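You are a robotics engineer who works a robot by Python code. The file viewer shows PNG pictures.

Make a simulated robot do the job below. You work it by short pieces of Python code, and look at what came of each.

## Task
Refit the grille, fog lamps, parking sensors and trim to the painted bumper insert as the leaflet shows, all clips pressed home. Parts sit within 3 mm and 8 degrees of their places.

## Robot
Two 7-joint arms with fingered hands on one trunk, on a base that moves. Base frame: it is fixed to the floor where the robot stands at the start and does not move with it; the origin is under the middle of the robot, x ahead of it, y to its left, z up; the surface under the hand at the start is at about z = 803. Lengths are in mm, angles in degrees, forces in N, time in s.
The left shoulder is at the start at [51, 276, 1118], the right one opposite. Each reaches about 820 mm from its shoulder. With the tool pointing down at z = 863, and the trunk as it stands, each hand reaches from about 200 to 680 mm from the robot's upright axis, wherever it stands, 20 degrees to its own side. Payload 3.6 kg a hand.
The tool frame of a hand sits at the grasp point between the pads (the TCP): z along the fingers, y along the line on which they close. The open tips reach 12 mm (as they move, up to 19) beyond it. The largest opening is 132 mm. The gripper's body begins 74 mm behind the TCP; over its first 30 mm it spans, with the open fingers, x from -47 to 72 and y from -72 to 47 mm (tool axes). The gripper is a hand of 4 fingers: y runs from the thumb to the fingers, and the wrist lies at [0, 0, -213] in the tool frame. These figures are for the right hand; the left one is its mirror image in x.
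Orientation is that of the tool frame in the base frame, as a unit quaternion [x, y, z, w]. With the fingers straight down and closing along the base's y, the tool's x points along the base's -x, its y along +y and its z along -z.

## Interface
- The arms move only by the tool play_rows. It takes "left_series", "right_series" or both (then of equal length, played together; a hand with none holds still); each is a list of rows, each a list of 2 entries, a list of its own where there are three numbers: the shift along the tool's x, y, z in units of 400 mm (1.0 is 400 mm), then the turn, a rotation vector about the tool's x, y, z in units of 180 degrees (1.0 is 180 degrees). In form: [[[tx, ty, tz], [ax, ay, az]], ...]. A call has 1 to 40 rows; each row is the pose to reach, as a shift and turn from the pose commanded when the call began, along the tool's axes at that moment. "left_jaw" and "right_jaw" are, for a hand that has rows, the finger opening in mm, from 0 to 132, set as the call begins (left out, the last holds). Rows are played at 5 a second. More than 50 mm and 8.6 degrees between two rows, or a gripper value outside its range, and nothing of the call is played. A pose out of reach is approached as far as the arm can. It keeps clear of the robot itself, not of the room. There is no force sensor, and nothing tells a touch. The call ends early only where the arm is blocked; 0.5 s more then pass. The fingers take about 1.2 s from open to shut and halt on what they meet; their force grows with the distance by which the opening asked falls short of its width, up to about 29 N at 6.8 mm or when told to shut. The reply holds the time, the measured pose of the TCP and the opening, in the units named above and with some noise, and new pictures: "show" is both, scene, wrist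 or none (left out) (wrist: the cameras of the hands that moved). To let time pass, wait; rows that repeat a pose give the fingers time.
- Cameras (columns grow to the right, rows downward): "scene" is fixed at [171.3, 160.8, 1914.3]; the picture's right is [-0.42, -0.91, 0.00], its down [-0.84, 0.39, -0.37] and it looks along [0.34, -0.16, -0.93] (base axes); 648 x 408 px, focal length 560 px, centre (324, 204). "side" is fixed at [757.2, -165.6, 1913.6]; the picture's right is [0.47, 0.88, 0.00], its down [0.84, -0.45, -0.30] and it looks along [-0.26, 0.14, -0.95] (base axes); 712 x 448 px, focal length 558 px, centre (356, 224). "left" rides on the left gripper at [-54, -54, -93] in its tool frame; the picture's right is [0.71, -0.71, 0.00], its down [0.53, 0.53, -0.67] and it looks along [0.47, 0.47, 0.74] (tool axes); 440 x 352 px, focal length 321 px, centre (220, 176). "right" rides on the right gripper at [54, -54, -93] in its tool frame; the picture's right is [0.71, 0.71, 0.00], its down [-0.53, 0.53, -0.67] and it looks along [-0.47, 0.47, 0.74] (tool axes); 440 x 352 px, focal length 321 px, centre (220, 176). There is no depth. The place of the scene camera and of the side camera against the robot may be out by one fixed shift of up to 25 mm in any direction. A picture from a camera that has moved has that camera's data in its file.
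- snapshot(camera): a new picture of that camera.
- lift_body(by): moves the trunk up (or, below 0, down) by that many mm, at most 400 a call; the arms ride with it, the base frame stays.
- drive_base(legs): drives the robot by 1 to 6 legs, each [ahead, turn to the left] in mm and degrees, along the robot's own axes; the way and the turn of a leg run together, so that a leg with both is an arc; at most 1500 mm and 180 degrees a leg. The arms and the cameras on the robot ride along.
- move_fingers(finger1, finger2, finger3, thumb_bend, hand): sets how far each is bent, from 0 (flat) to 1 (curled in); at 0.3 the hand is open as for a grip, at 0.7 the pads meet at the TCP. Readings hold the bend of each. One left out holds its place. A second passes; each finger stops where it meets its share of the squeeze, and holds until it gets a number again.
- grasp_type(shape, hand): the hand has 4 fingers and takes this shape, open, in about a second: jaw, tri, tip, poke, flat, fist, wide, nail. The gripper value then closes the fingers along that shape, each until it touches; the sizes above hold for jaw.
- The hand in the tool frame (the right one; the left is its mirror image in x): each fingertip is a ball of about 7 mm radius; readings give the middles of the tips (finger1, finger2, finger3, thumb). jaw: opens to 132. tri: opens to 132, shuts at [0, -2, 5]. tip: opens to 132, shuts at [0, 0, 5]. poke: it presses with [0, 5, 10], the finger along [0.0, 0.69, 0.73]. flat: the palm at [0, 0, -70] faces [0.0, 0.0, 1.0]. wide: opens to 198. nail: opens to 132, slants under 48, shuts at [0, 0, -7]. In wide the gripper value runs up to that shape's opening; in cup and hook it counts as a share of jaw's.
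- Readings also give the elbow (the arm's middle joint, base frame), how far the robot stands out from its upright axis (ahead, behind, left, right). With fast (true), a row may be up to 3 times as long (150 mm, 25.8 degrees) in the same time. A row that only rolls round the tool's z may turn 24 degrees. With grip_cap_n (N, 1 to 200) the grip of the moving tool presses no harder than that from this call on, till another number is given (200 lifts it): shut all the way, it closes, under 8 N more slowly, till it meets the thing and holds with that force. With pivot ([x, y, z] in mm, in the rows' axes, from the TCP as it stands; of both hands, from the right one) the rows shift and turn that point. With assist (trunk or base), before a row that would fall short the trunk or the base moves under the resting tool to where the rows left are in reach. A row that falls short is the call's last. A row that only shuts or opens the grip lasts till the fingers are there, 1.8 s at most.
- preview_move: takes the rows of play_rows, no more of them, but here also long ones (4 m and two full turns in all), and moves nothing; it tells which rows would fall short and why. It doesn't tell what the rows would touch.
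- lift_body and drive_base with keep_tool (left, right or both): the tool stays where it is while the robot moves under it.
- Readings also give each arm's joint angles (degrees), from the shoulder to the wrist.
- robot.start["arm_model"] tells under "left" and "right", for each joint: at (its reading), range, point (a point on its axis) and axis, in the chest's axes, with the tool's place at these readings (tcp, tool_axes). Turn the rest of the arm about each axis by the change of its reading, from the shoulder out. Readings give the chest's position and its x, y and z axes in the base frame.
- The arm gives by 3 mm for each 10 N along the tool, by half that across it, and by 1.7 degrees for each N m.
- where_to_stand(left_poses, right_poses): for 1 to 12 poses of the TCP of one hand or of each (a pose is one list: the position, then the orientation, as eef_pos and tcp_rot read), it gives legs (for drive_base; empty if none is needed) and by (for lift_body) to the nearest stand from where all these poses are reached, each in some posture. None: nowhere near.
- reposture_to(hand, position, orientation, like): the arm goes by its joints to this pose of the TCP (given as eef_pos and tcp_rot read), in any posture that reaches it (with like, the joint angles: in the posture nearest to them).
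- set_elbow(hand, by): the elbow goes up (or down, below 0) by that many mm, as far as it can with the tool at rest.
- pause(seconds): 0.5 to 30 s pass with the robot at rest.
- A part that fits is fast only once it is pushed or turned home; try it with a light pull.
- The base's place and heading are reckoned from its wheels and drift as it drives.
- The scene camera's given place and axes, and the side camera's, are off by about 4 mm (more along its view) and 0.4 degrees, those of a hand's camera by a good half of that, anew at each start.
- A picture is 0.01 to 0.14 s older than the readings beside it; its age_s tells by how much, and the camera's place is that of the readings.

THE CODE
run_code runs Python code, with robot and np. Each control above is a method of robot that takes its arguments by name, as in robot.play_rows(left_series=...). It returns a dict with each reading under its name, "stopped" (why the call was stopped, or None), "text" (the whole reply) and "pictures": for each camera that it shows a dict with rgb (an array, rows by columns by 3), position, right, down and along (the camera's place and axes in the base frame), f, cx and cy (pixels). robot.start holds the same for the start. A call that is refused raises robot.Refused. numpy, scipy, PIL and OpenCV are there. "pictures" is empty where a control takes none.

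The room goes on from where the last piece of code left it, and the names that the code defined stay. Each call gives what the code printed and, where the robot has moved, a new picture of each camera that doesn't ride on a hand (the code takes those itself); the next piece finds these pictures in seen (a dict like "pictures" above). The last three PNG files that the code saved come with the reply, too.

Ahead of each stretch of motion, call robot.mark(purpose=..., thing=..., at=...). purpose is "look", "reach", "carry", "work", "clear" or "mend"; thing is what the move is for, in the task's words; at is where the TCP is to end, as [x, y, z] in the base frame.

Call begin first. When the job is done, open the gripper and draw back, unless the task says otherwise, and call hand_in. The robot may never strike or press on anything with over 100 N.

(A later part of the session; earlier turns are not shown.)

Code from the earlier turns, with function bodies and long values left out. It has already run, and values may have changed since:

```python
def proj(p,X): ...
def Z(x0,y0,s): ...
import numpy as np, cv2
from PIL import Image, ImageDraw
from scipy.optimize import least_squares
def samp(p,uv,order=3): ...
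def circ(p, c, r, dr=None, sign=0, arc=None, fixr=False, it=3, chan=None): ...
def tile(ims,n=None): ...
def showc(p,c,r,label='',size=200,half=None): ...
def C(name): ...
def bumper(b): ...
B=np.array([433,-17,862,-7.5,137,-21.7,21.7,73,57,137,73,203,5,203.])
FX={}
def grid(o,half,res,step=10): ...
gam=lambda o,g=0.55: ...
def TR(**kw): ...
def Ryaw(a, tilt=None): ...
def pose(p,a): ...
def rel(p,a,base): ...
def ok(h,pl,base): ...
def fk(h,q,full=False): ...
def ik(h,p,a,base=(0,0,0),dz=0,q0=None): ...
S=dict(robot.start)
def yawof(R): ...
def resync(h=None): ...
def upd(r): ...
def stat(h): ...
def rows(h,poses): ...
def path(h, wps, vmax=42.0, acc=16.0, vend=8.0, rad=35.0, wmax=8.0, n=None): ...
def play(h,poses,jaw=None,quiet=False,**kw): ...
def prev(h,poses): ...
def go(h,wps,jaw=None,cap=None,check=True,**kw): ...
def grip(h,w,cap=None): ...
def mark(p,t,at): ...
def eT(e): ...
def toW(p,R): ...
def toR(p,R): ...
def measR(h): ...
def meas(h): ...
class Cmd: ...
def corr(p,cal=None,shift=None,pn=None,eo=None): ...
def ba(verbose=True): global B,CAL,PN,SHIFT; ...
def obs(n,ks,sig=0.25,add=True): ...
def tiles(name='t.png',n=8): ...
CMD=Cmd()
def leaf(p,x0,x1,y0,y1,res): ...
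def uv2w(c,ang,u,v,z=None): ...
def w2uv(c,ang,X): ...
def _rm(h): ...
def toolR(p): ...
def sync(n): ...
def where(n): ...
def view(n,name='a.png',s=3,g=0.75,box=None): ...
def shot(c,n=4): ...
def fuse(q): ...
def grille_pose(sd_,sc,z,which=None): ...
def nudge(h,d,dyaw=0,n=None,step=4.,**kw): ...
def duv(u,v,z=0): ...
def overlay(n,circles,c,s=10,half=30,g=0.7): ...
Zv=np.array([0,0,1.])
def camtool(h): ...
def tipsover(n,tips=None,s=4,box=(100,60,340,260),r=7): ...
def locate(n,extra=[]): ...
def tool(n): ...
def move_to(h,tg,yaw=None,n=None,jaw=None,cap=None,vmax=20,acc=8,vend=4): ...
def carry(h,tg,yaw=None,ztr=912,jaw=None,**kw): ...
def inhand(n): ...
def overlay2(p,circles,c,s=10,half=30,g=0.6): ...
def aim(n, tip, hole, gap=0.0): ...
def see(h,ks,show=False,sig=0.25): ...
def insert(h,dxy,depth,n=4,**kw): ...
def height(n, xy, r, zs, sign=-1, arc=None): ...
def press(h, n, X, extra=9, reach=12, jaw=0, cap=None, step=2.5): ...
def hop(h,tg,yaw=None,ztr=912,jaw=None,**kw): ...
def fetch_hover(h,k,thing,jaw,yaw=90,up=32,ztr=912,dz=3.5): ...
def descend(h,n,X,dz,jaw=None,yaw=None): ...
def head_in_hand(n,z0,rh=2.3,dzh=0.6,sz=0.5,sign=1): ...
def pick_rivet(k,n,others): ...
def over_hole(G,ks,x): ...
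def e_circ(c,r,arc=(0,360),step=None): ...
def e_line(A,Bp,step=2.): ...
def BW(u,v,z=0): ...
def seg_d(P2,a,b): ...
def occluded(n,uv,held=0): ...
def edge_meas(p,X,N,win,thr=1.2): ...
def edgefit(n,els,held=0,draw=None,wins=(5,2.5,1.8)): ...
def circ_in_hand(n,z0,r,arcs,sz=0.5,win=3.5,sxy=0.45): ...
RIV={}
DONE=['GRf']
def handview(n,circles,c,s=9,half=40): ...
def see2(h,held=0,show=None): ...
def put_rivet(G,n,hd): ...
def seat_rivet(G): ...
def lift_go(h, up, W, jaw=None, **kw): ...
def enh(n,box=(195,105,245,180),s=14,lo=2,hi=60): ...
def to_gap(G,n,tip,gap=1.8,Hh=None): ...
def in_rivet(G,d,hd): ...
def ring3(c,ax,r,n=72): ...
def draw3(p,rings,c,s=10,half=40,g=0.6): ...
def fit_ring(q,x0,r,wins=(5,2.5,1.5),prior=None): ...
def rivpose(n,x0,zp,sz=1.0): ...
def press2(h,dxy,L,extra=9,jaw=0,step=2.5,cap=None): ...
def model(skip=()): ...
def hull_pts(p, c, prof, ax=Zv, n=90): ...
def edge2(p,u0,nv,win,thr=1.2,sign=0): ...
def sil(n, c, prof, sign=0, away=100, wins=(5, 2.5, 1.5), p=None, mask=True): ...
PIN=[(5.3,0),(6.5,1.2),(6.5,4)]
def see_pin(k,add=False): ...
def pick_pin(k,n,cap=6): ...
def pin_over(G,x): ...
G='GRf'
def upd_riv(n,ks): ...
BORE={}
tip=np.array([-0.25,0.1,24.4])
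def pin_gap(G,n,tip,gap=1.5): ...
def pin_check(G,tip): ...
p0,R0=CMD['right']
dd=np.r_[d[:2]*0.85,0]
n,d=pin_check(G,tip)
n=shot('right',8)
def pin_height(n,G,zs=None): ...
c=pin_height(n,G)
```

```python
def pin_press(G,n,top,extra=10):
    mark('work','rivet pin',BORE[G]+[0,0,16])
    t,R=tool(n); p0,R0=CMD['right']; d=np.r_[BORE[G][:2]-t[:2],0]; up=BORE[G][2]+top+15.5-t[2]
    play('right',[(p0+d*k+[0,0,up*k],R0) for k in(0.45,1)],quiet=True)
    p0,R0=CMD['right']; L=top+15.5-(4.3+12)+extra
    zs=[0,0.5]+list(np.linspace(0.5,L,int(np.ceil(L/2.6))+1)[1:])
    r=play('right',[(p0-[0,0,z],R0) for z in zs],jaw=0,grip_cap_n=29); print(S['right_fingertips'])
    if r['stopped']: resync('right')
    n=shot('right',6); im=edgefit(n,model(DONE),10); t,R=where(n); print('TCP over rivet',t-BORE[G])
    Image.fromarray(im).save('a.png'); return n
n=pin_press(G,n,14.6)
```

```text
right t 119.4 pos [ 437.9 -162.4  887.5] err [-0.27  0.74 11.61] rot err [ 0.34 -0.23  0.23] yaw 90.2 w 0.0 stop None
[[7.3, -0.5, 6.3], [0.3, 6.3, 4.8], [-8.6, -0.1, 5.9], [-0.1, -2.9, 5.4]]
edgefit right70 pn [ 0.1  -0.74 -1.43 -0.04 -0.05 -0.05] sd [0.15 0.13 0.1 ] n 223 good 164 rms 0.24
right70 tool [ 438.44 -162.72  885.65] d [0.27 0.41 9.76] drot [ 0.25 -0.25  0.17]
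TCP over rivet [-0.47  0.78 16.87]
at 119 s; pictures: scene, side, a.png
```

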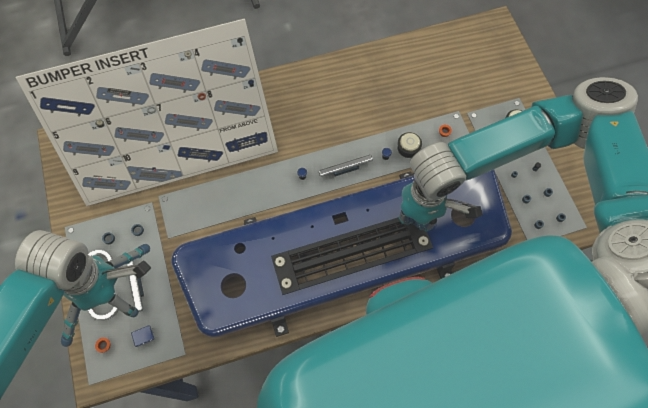

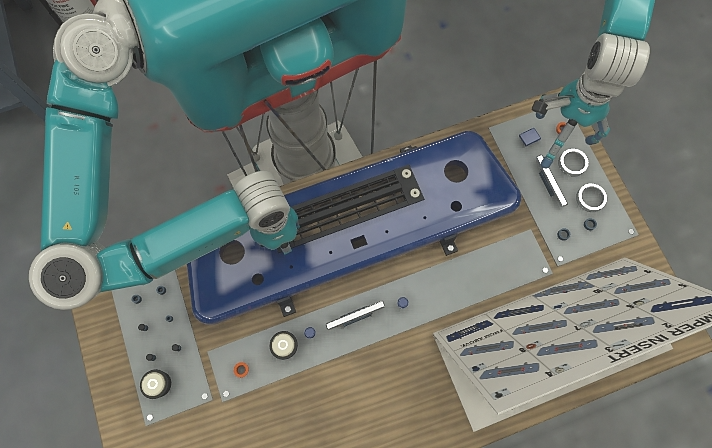

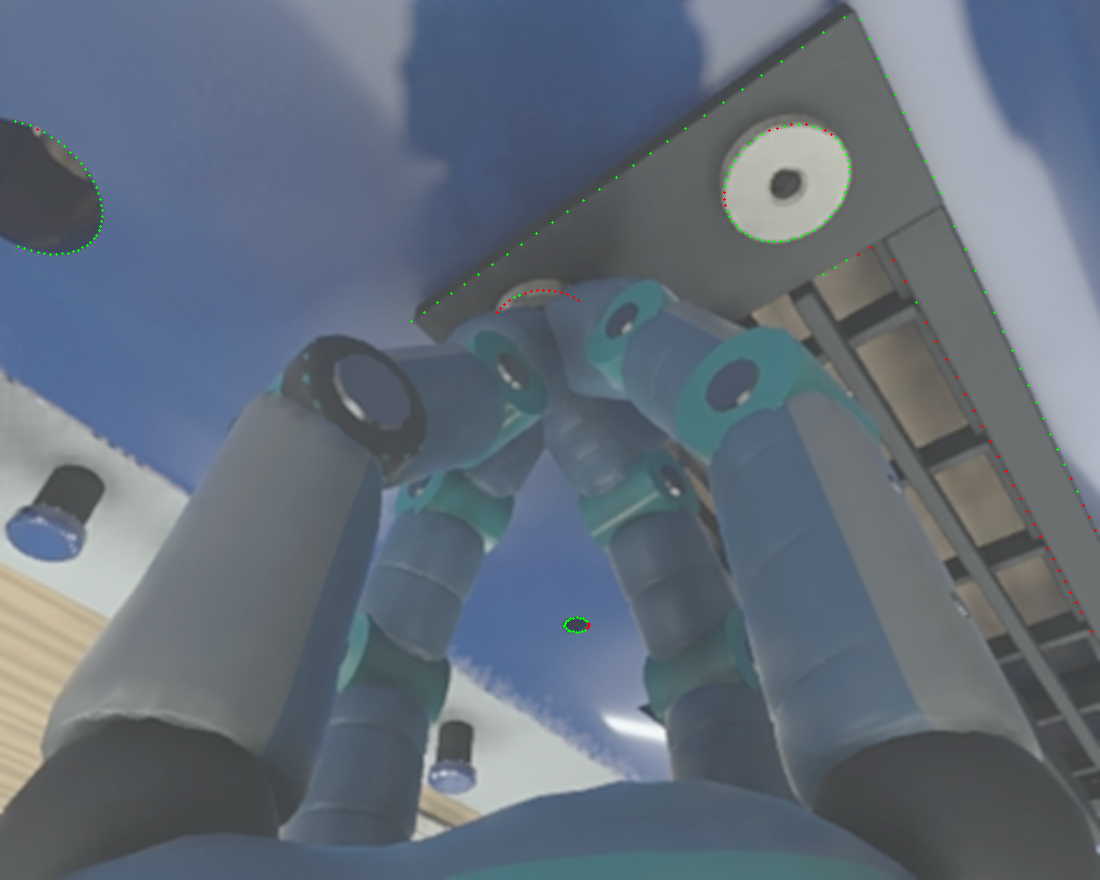

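```python
mark('clear','rivet pin',BORE[G]+[0,0,30])
p0,R0=CMD['right']
play('right',[(p0+[0,0,z],R0) for z in(12,20,23)],jaw=32)
n=shot('right',8); im=edgefit(n,model(DONE),0); t,R=where(n)
def pin_seat(n,G):
    upd_riv(n,[G]); c0=RIV[G]; p=C(n); best=[]
    # the head's underside, seen against the rivet's pale top
    v=(p['position']-c0)[:2]; a=np.degrees(np.arctan2(v[1],v[0])); zs=np.arange(-1,8,0.05)
    for dz in zs:
        X,N=e_circ(c0+[0,0,dz],6.5,(a-50,a+50),5); I0=samp(p,proj(p,(X-0.35*N)[:,None])).mean(); I1=samp(p,proj(p,(X+0.35*N)[:,None])).mean(); best.append(I1-I0)
    g=zs[int(np.argmax(best))]; print('gap under pin head',round(g,2))
    return overlay2(p,[(c0+(g+4.3-d_)*Zv,r_) for r_,d_ in[(5.3,0),(6.5,1.2),(6.5,4.3)]]+[(c0,8.9)],c0,12,35)
Image.fromarray(pin_seat(n,G)).save('a.png')
```

```text
right t 120.6 pos [ 438.7 -163.   898.8] err [ 0.53  0.14 -0.09] rot err [0.23 0.23 0.  ] yaw 90.0 w 31.7 stop None
edgefit right71 pn [-0.08 -0.5  -0.83  0.07 -0.07 -0.04] sd [0.15 0.13 0.1 ] n 271 good 216 rms 0.23
right71 tool [ 438.98 -163.56  898.39] d [ 0.81 -0.42 -0.51] drot [0.24 0.13 0.01]
GRf bore [0.07 0.31] 2.51 rim [-0.14 -0.11] 49
gap under pin head 1.45
at 121 s; pictures: scene, side, a.png
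```

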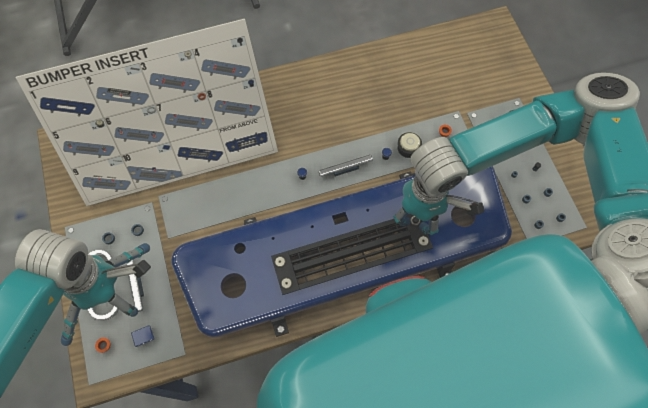

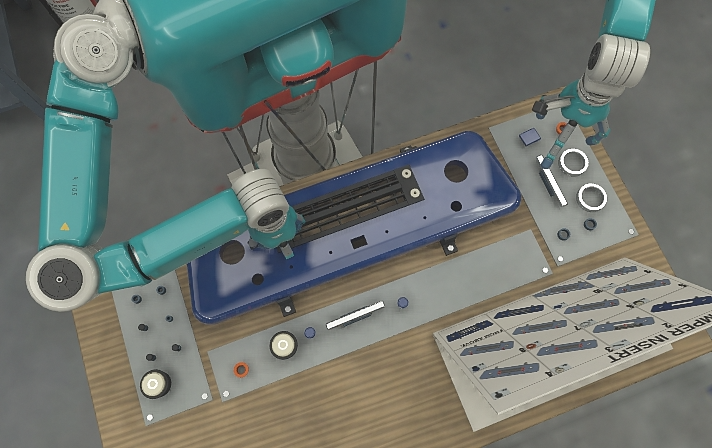

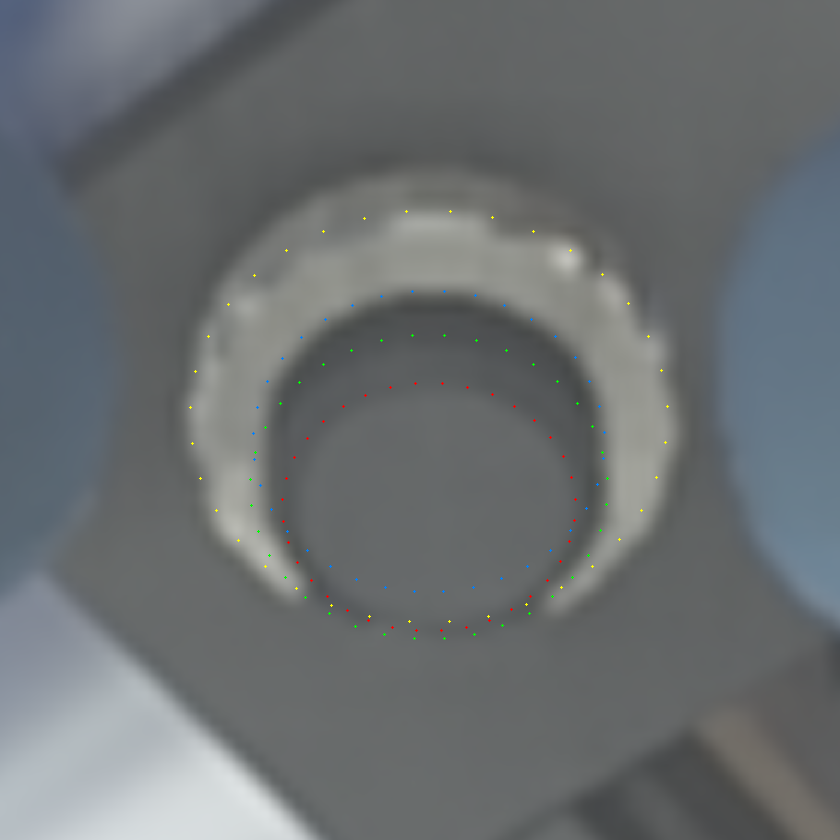

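```python
def fetch_pin(k,via=None):
    X=FX[k]; mark('reach','rivet pin',X+[0,0,3]); p0=CMD['right'][0]
    W=[([p0[0],p0[1],910],90)]+([via] if via else [])+[([X[0],X[1],900],90),(X+[0,0,26],90)]
    lift_go('right',[max(4,min(14,905-p0[2]))],W,jaw=32,rad=45)
    n,x=see_pin(k)
    n,x=pick_pin(k,n); n1=shot('right',6)
    Image.fromarray(np.hstack([handview(m,[(x+d*Zv,r) for r,d in PIN],x+8*Zv,8,40) for m in(n,n1)])).save('b.png')
    return x
x=fetch_pin('pin1')
G='GRn'
n=pin_over(G,x)
```

```text
right t 123.7 pos [ 449.6 -474.   850.4] err [-0.2   0.34 -0.27] rot err [0.23 0.23 0.  ] yaw 90.0 w 31.8 stop None
pin1 [-1.16 -1.32  0.  ] [52, 0.11, 0.18]
pn [ 0.72  0.87  0.68  0.04 -0.03  0.  ] res 0.3
right72 tool [ 450.03 -473.63  851.37] d [0.24 0.71 0.7 ] drot [0.24 0.24 0.04]
in tool [ 0.13 -0.82 26.7 ]
sync right72 tool [ 450.03 -473.63  851.37] d [0.24 0.71 0.7 ] drot [0.24 0.24 0.04]
right t 124.8 pos [ 448.8 -475.   826.6] err [-1.   -0.66 -0.77] rot err [-0.57  0.    0.11] yaw 90.1 w 23.4 stop None
pin1 [-0.16  0.16  0.  ] [52, 0.08, 0.13]
pn [ 0.14 -0.14  0.   -0.   -0.   -0.  ] res 0.1
right73 tool [ 449.77 -475.16  826.4 ] d [-0.02 -0.82 -0.97] drot [-0.53  0.    0.05]
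in tool [-0.02  0.84  1.72]
right t 126.7 pos [ 449.  -474.8  826.9] err [-0.8  -0.46 -0.47] rot err [-0.57 -0.11  0.11] yaw 90.1 w 10.1 stop None
[[9.7, 0.0, 4.5], [-0.1, 11.5, 4.6], [-11.2, 0.3, 4.9], [-0.9, -9.7, 4.7]]
right t 130.4 pos [ 396.6 -157.7  900.4] err [ 1.63 -0.05 -3.38] rot err [-0.57 -0.11  0.  ] yaw 90.0 w 9.9 stop None
[[9.7, 0.0, 4.5], [-0.1, 11.5, 4.6], [-11.8, -0.1, 4.3], [-0.9, -9.7, 4.7]]
edgefit right75 pn [-0.68 -0.65  0.13  0.08 -0.01  0.01] sd [0.15 0.15 0.2 ] n 148 good 122 rms 0.24
right75 tool [ 395.94 -158.36  900.92] d [ 0.97 -0.71 -2.86] drot [-0.51 -0.07  0.09]
rivet in tool [ 1.01  1.   32.13]
at 130 s; pictures: scene, side, b.png, a.png
```

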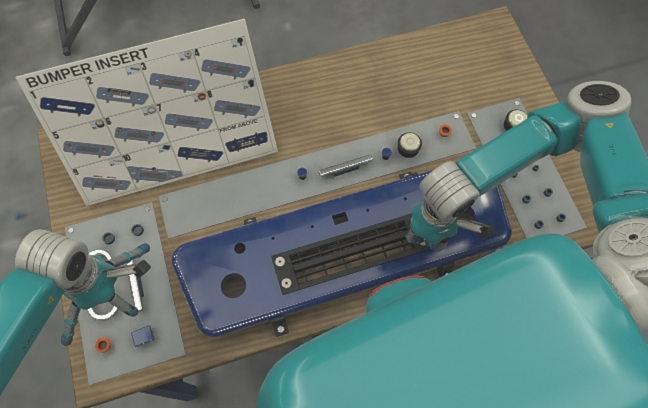

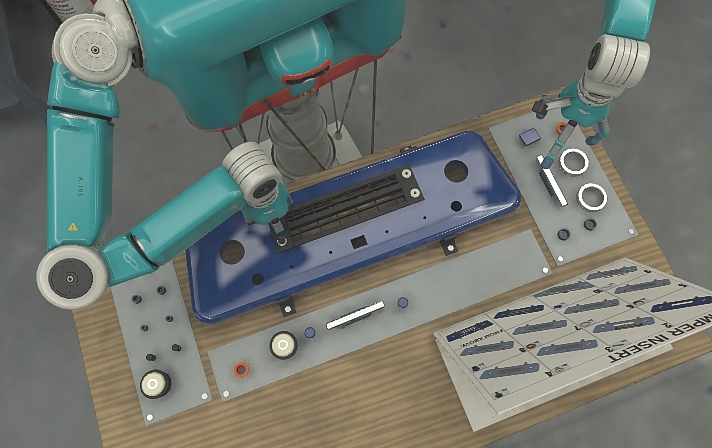

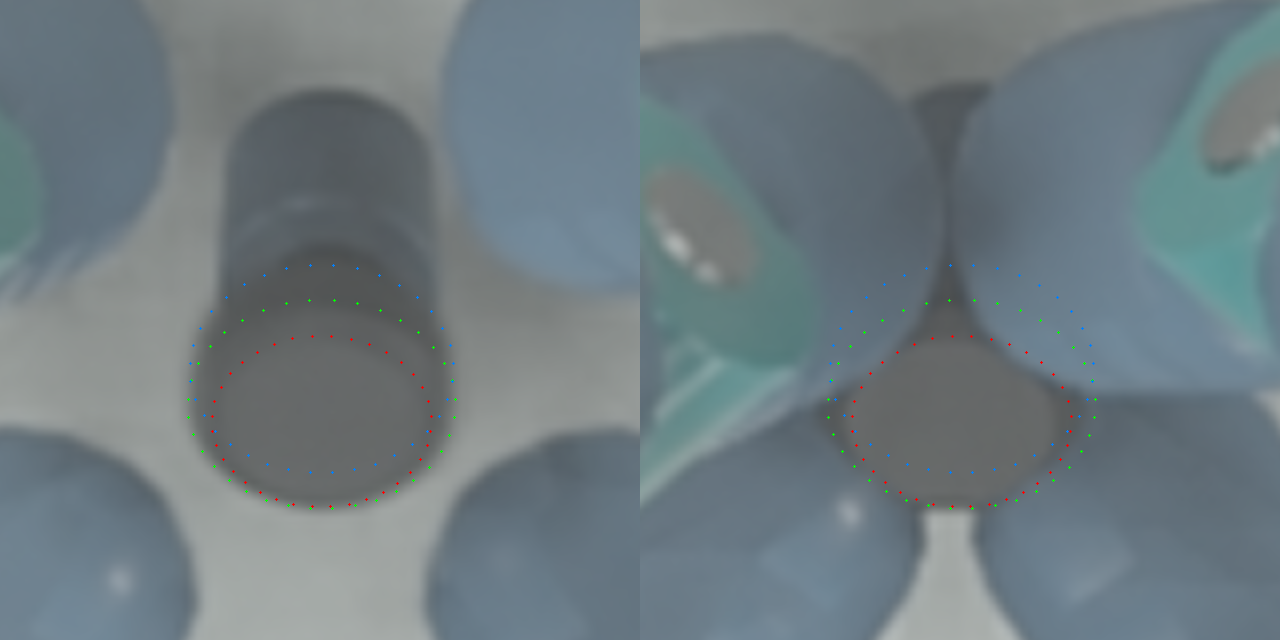

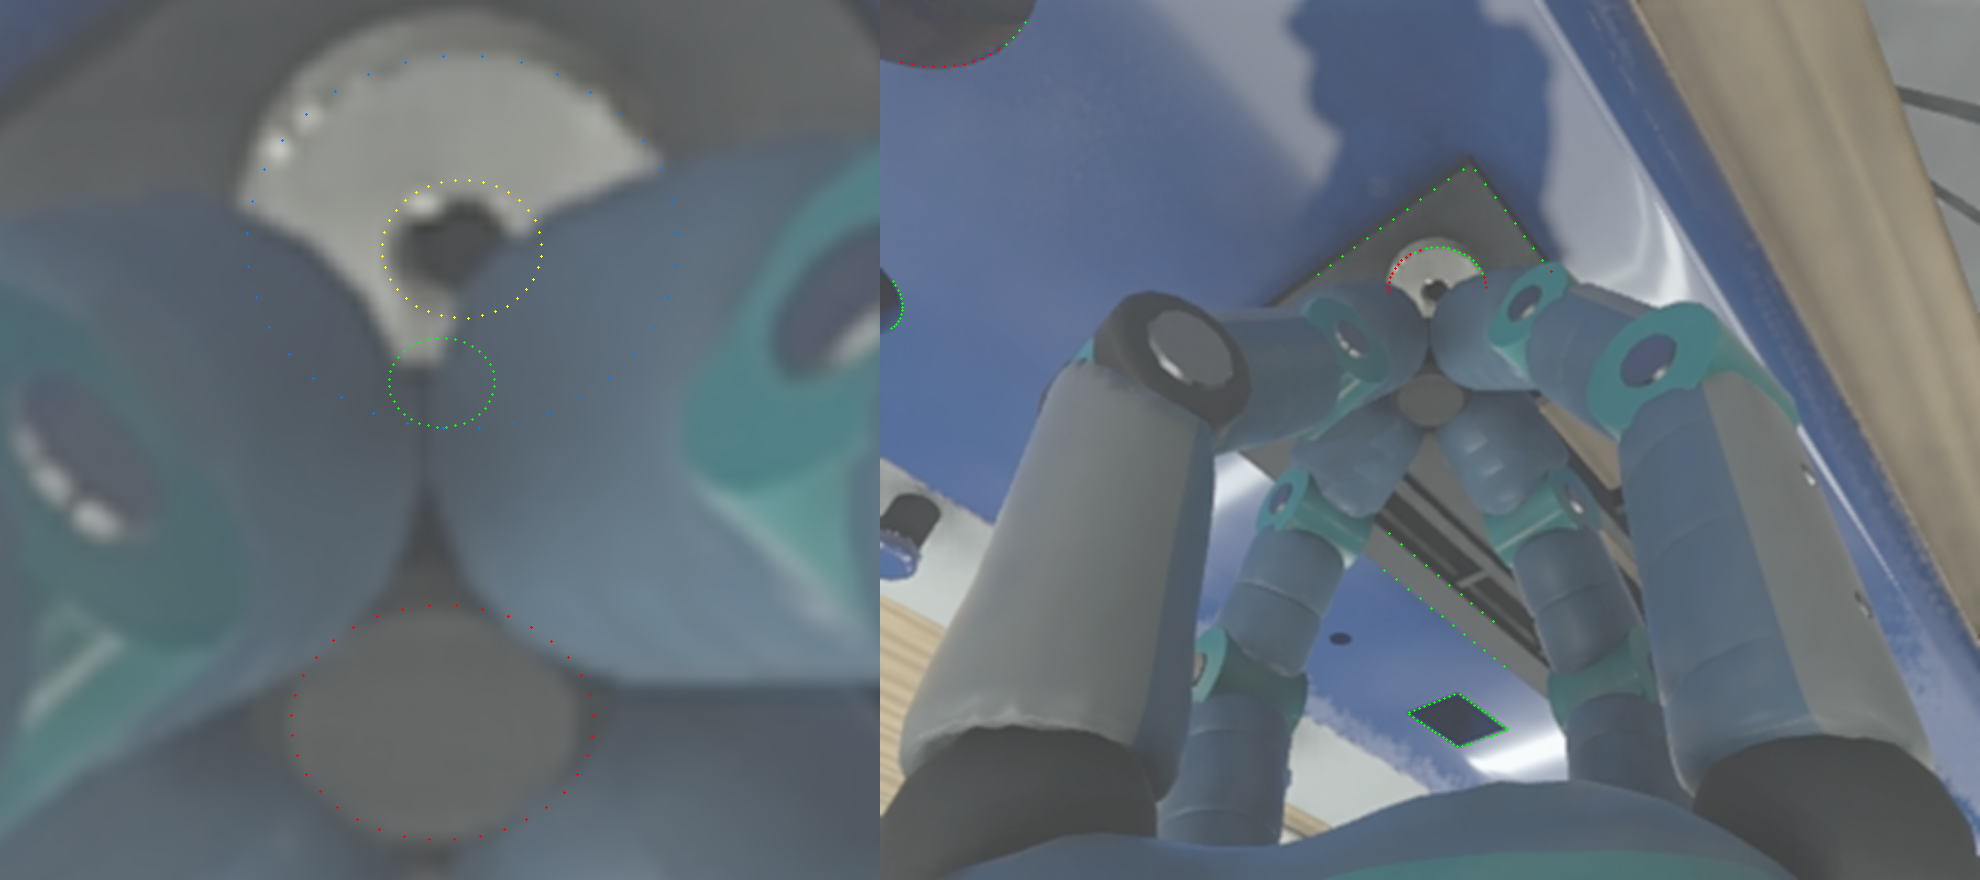

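```python
BORE[G]=RIV[G]+[0.2,-0.25,0]
tip=np.array([-0.3,0.55,23.3])
n,d=pin_gap(G,n,tip)
```

```text
aim [-1.1   0.12 -7.34]
right t 131.4 pos [ 394.2 -157.7  893.8] err [ 0.32 -0.18 -2.65] rot err [-0.57 -0.11  0.11] yaw 90.1 w 9.9 stop None
edgefit right76 pn [ 0.59 -0.73  0.21 -0.01 -0.03 -0.01] sd [0.16 0.16 0.21] n 117 good 95 rms 0.22
right76 tool [ 394.62 -157.82  894.13] d [ 0.74 -0.29 -2.31] drot [-0.58 -0.08  0.12]
aim [ 0.22 -0.39 -2.05]
at 131 s; pictures: scene, side, a.png
```

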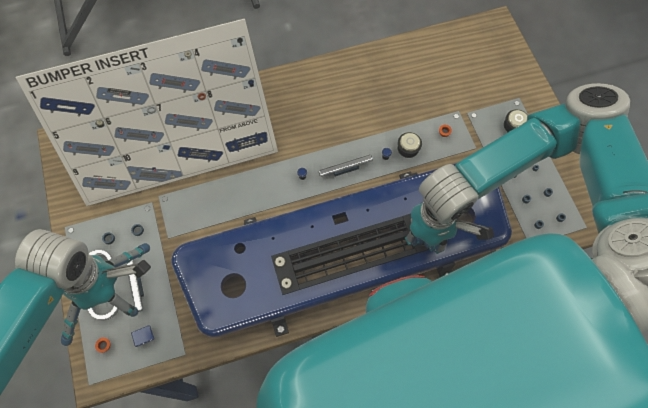

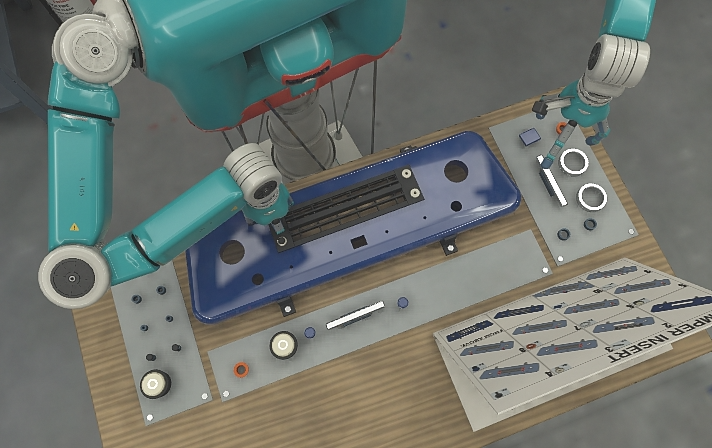

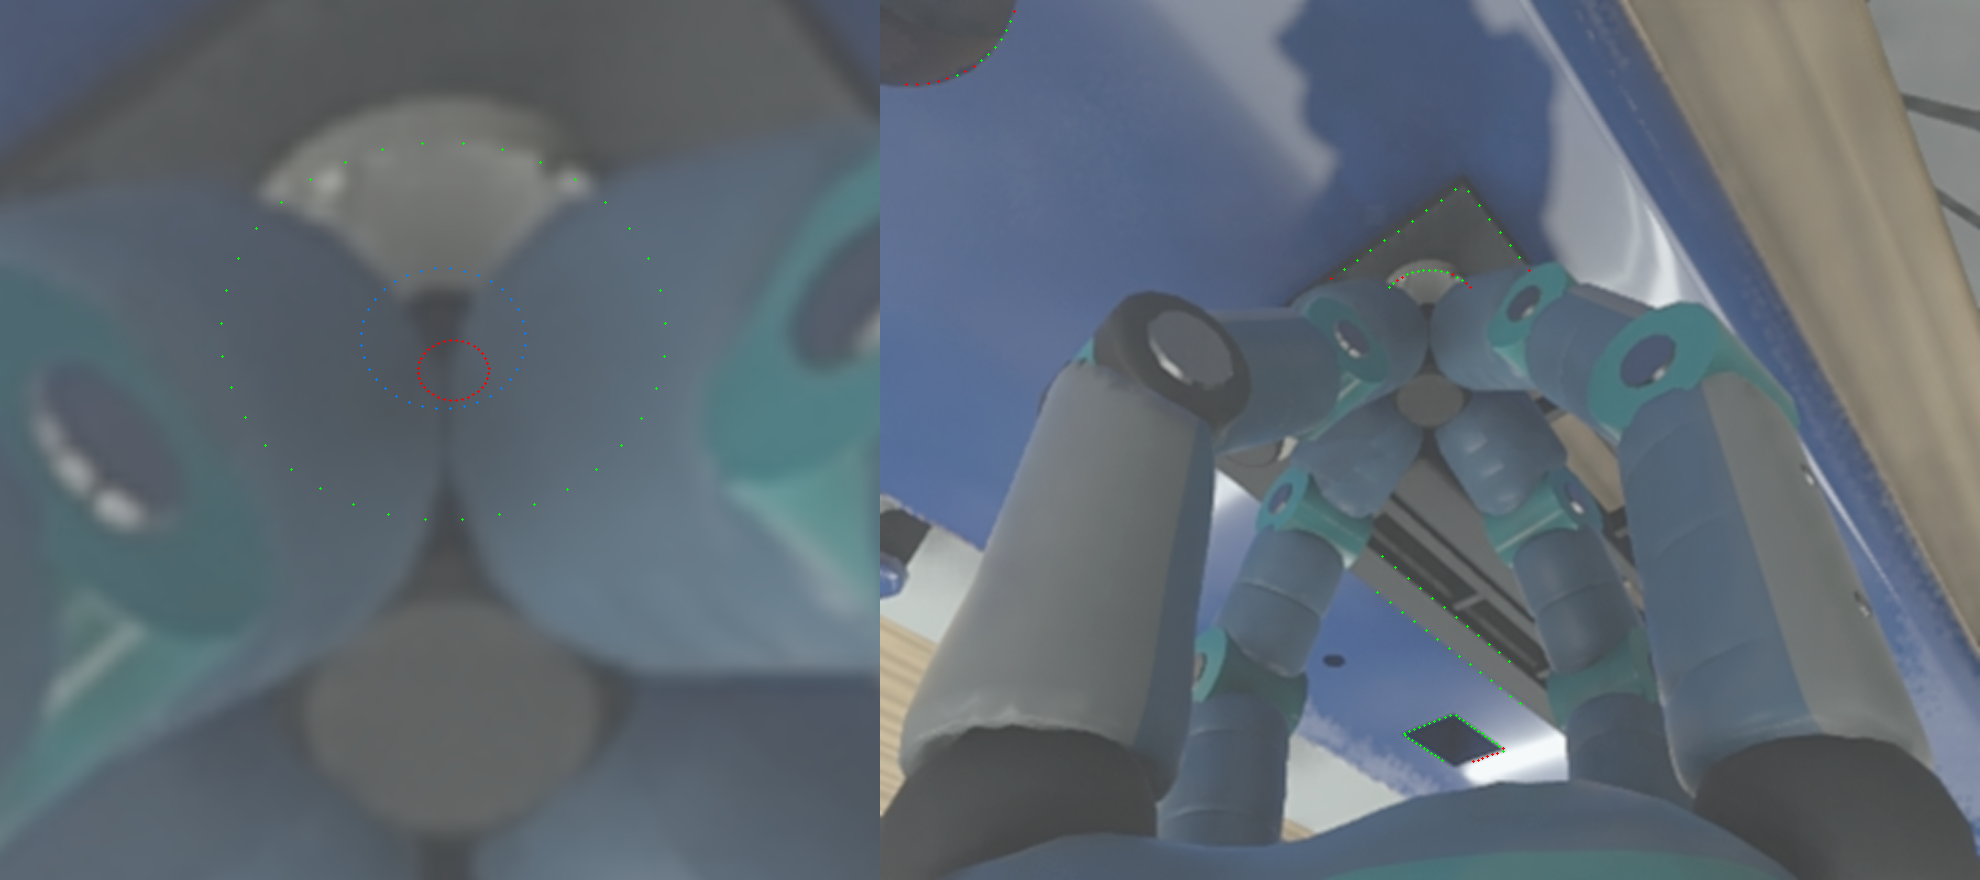

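```python
def pin_in(G,d,tip,k=0.4):
    p0,R0=CMD['right']; dd=np.r_[d[:2]*k,0]; L=-d[2]+7.3
    r=play('right',[(p0+dd-[0,0,z],R0) for z in(0.8,L*0.3,L*0.55,L*0.8,L)])
    n,d=pin_check(G,tip)
    T=np.array(S['right_fingertips'])
    assert not r['stopped'] and d[2]>5.3 and T[:,2].min()>3.3
    return n
def pin_finish(G,n,extra):
    mark('work','rivet pin',BORE[G]+[0,0,16])
    t,R=tool(n); p0,R0=CMD['right']; d=np.r_[BORE[G][:2]-t[:2],0]; up=BORE[G][2]+14.8+15.5-t[2]
    play('right',[(p0+d*k+[0,0,up*k],R0) for k in(0,0,0.1,0.55,1)],jaw=24)
    n=shot('right',6); im=edgefit(n,model(DONE),0); t,R=where(n); c=BORE[G]+[0,0,14.6]
    Image.fromarray(overlay2(C(n),[(c-d_*Zv,r_) for r_,d_ in PIN]+[(BORE[G],8.9)],c-6*Zv,12,35)).save('b.png')
    return n
def pin_push(G,n,extra):
    t,R=tool(n); p0,R0=CMD['right']; d=np.r_[BORE[G][:2]-t[:2],0]*0.6; L=t[2]-(BORE[G][2]+17.3)+extra
    zs=[0,0.5]+list(np.linspace(0.5,L,int(np.ceil(L/2.8))+1)[1:])
    r=play('right',[(p0+d-[0,0,z],R0) for z in zs],jaw=0,grip_cap_n=29); print(S['right_fingertips'])
    if r['stopped']: resync('right')
    n=shot('right',6); im=edgefit(n,model(DONE),10); t,R=where(n); print('TCP over rivet',t-BORE[G])
    return n
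n=pin_in(G,d,tip)
n=pin_finish(G,n,14)
```

```text
right t 132.9 pos [ 393.1 -158.7  886.4] err [-0.87 -1.02 -0.7 ] rot err [-0.46 -0.23  0.11] yaw 90.1 w 9.9 stop None
edgefit right77 pn [-0.03  0.25  0.45  0.03  0.   -0.05] sd [0.19 0.16 0.19] n 87 good 80 rms 0.21
right77 tool [ 393.8  -158.38  886.59] d [-0.16 -0.7  -0.51] drot [-0.44 -0.17  0.06]
aim [1.   0.12 5.49]
[[9.7, 0.0, 4.5], [-0.1, 11.5, 4.6], [-11.8, -0.1, 4.3], [-0.9, -9.7, 4.7]]
right t 135.2 pos [ 395.3 -158.4  898.2] err [-0.04 -1.21 -1.39] rot err [-0.57 -0.11  0.11] yaw 90.1 w 24.4 stop None
edgefit right78 pn [-0.07  0.07 -0.64  0.08  0.01 -0.02] sd [0.16 0.16 0.19] n 176 good 143 rms 0.23
right78 tool [ 395.33 -157.78  897.04] d [-0.01 -0.58 -2.55] drot [-0.49 -0.05  0.07]
at 135 s; pictures: scene, side, a.png, b.png
```

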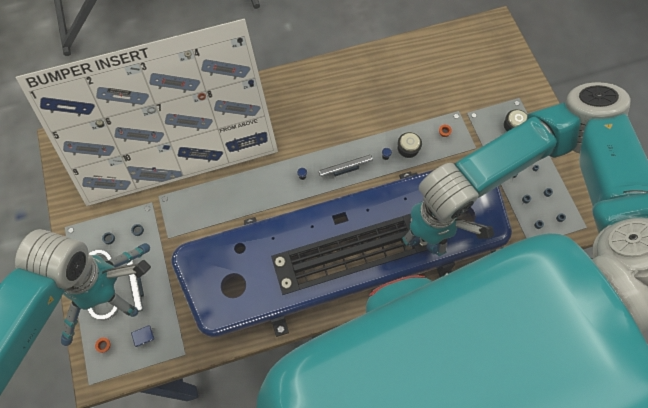

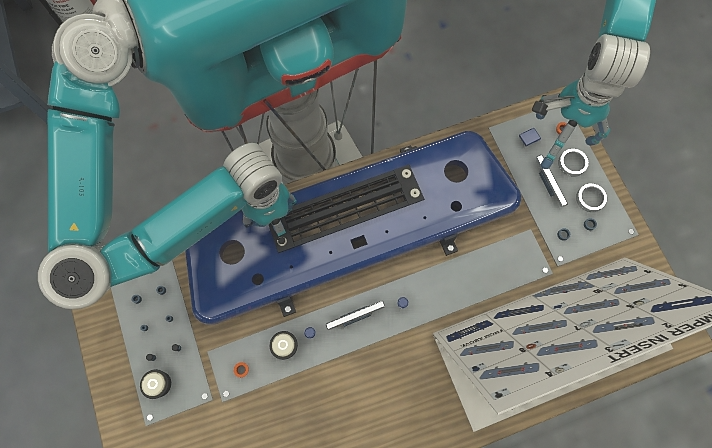

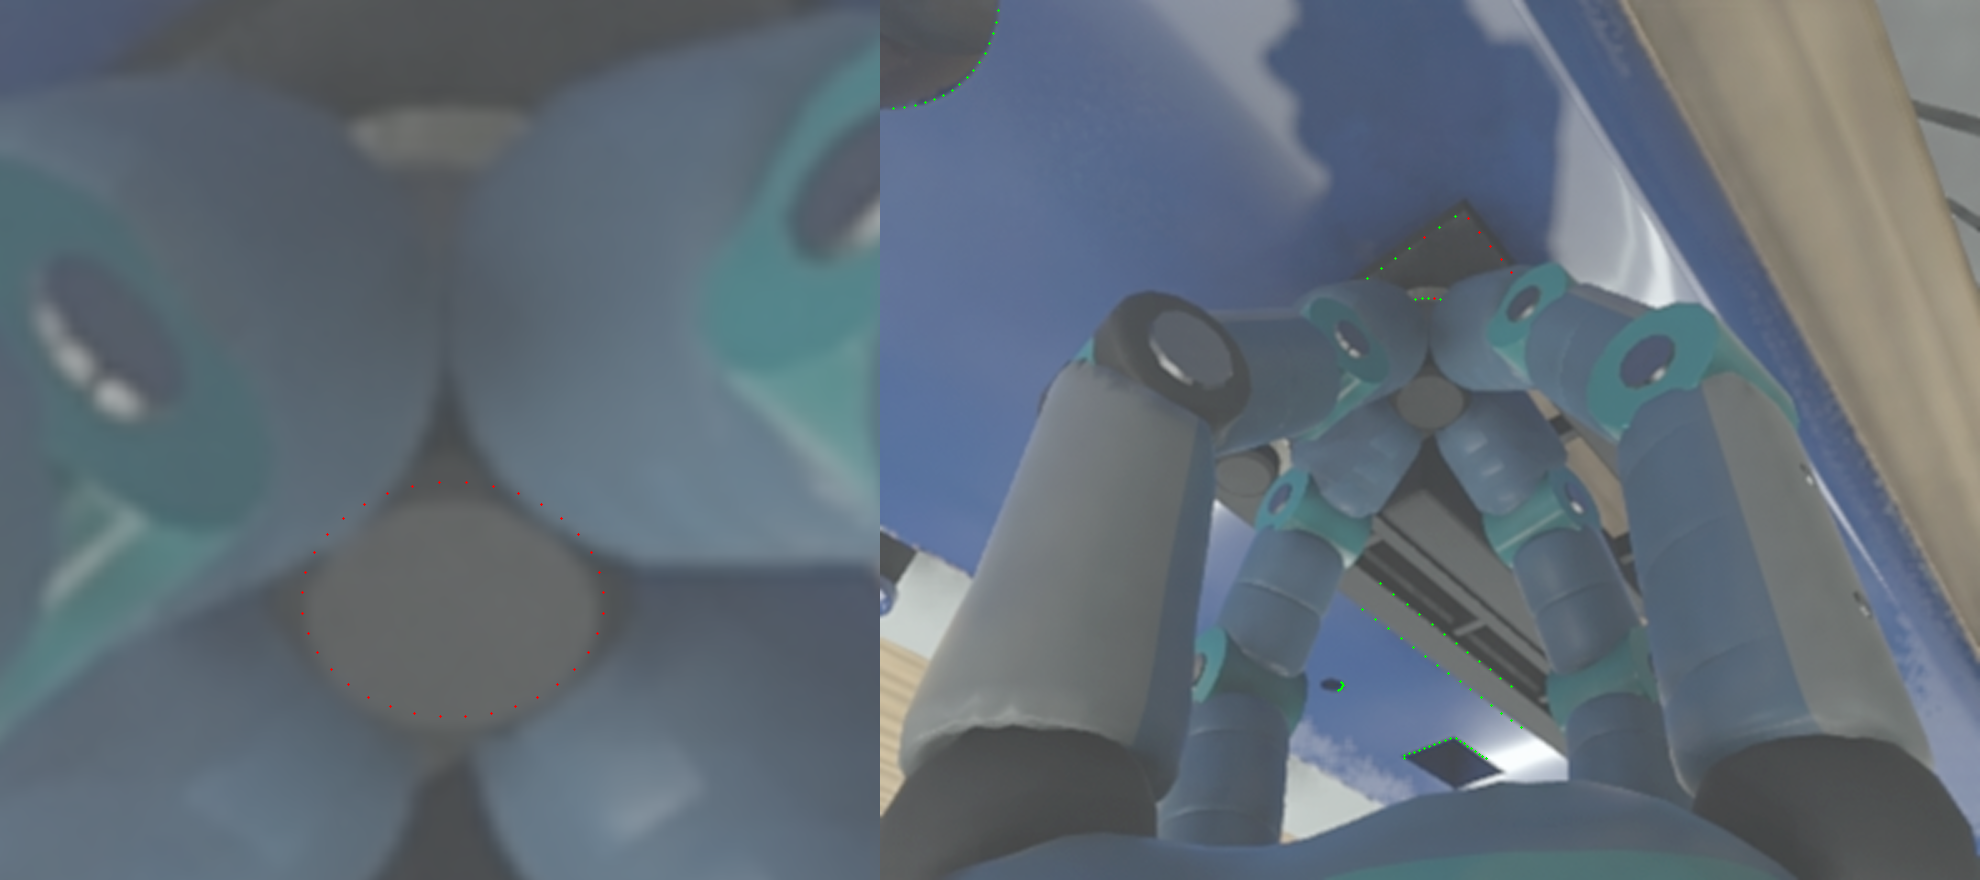

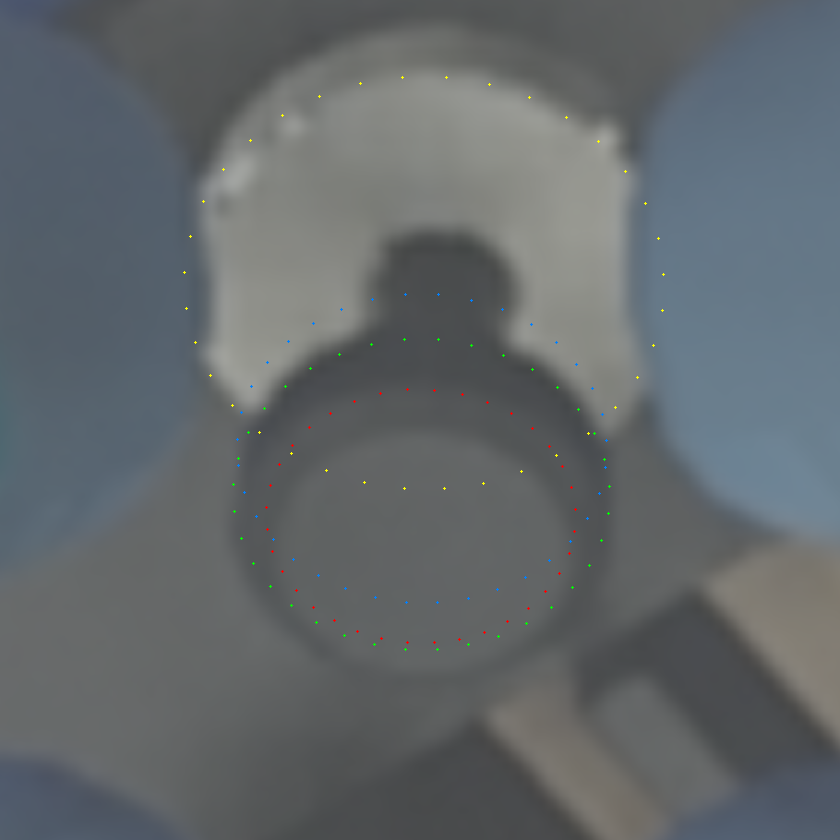

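```python
p0,R0=CMD['right']; r=play('right',[(p0+[0,0,3.5],R0)],quiet=True)
n=shot('right',4); im=edgefit(n,model(DONE),0); where(n)
n=pin_push(G,n,14)
mark('clear','rivet pin',BORE[G]+[0,0,30])
p0,R0=CMD['right']
play('right',[(p0+[0,0,z],R0) for z in(15,24,27)],jaw=32)
n=shot('right',8); im=edgefit(n,model(DONE),0); t,R=where(n)
Image.fromarray(np.hstack([pin_seat(n,G),pin_seat(n,'GRf')])).save('a.png')
```

```text
edgefit right79 pn [-0.45 -0.33 -0.02  0.06  0.02  0.01] sd [0.16 0.18 0.22] n 182 good 137 rms 0.22
right79 tool [ 395.69 -157.34  900.62] d [ 0.35 -0.15 -2.47] drot [-0.44 -0.07  0.01]
right t 139.6 pos [ 397.8 -157.   887.1] err [ 2.77  0.53 12.55] rot err [-0.23 -0.57  0.23] yaw 90.2 w 0.2 stop None
[[5.4, 0.1, 4.1], [-0.5, 4.6, 3.9], [-4.8, -0.1, 7.1], [-0.3, -5.4, 4.7]]
edgefit right80 pn [-0.11 -0.48 -0.69 -0.01  0.01 -0.03] sd [0.19 0.15 0.19] n 98 good 74 rms 0.23
right80 tool [ 396.95 -157.54  885.91] d [ 1.91 -0.01 11.36] drot [-0.25 -0.69  0.15]
TCP over rivet [ 1.77  0.36 17.13]
right t 140.6 pos [ 396.3 -157.3  899.6] err [ 1.27  0.23 -1.95] rot err [-0.46 -0.11  0.  ] yaw 90.0 w 31.4 stop None
edgefit right81 pn [-0.79 -0.42 -0.06  0.06  0.   -0.02] sd [0.15 0.16 0.19] n 223 good 165 rms 0.24
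right81 tool [ 395.93 -157.99  899.42] d [ 0.9  -0.46 -2.13] drot [-0.45 -0.04  0.03]
GRn bore [-0.04 -0.58] 2.28 rim [-0.17 -0.41] 48
gap under pin head 1.5
GRf bore [-1.55 -0.84] 2.31 rim [0.2 1.2] 24
gap under pin head 0.55
at 141 s; pictures: scene, side, a.png
```

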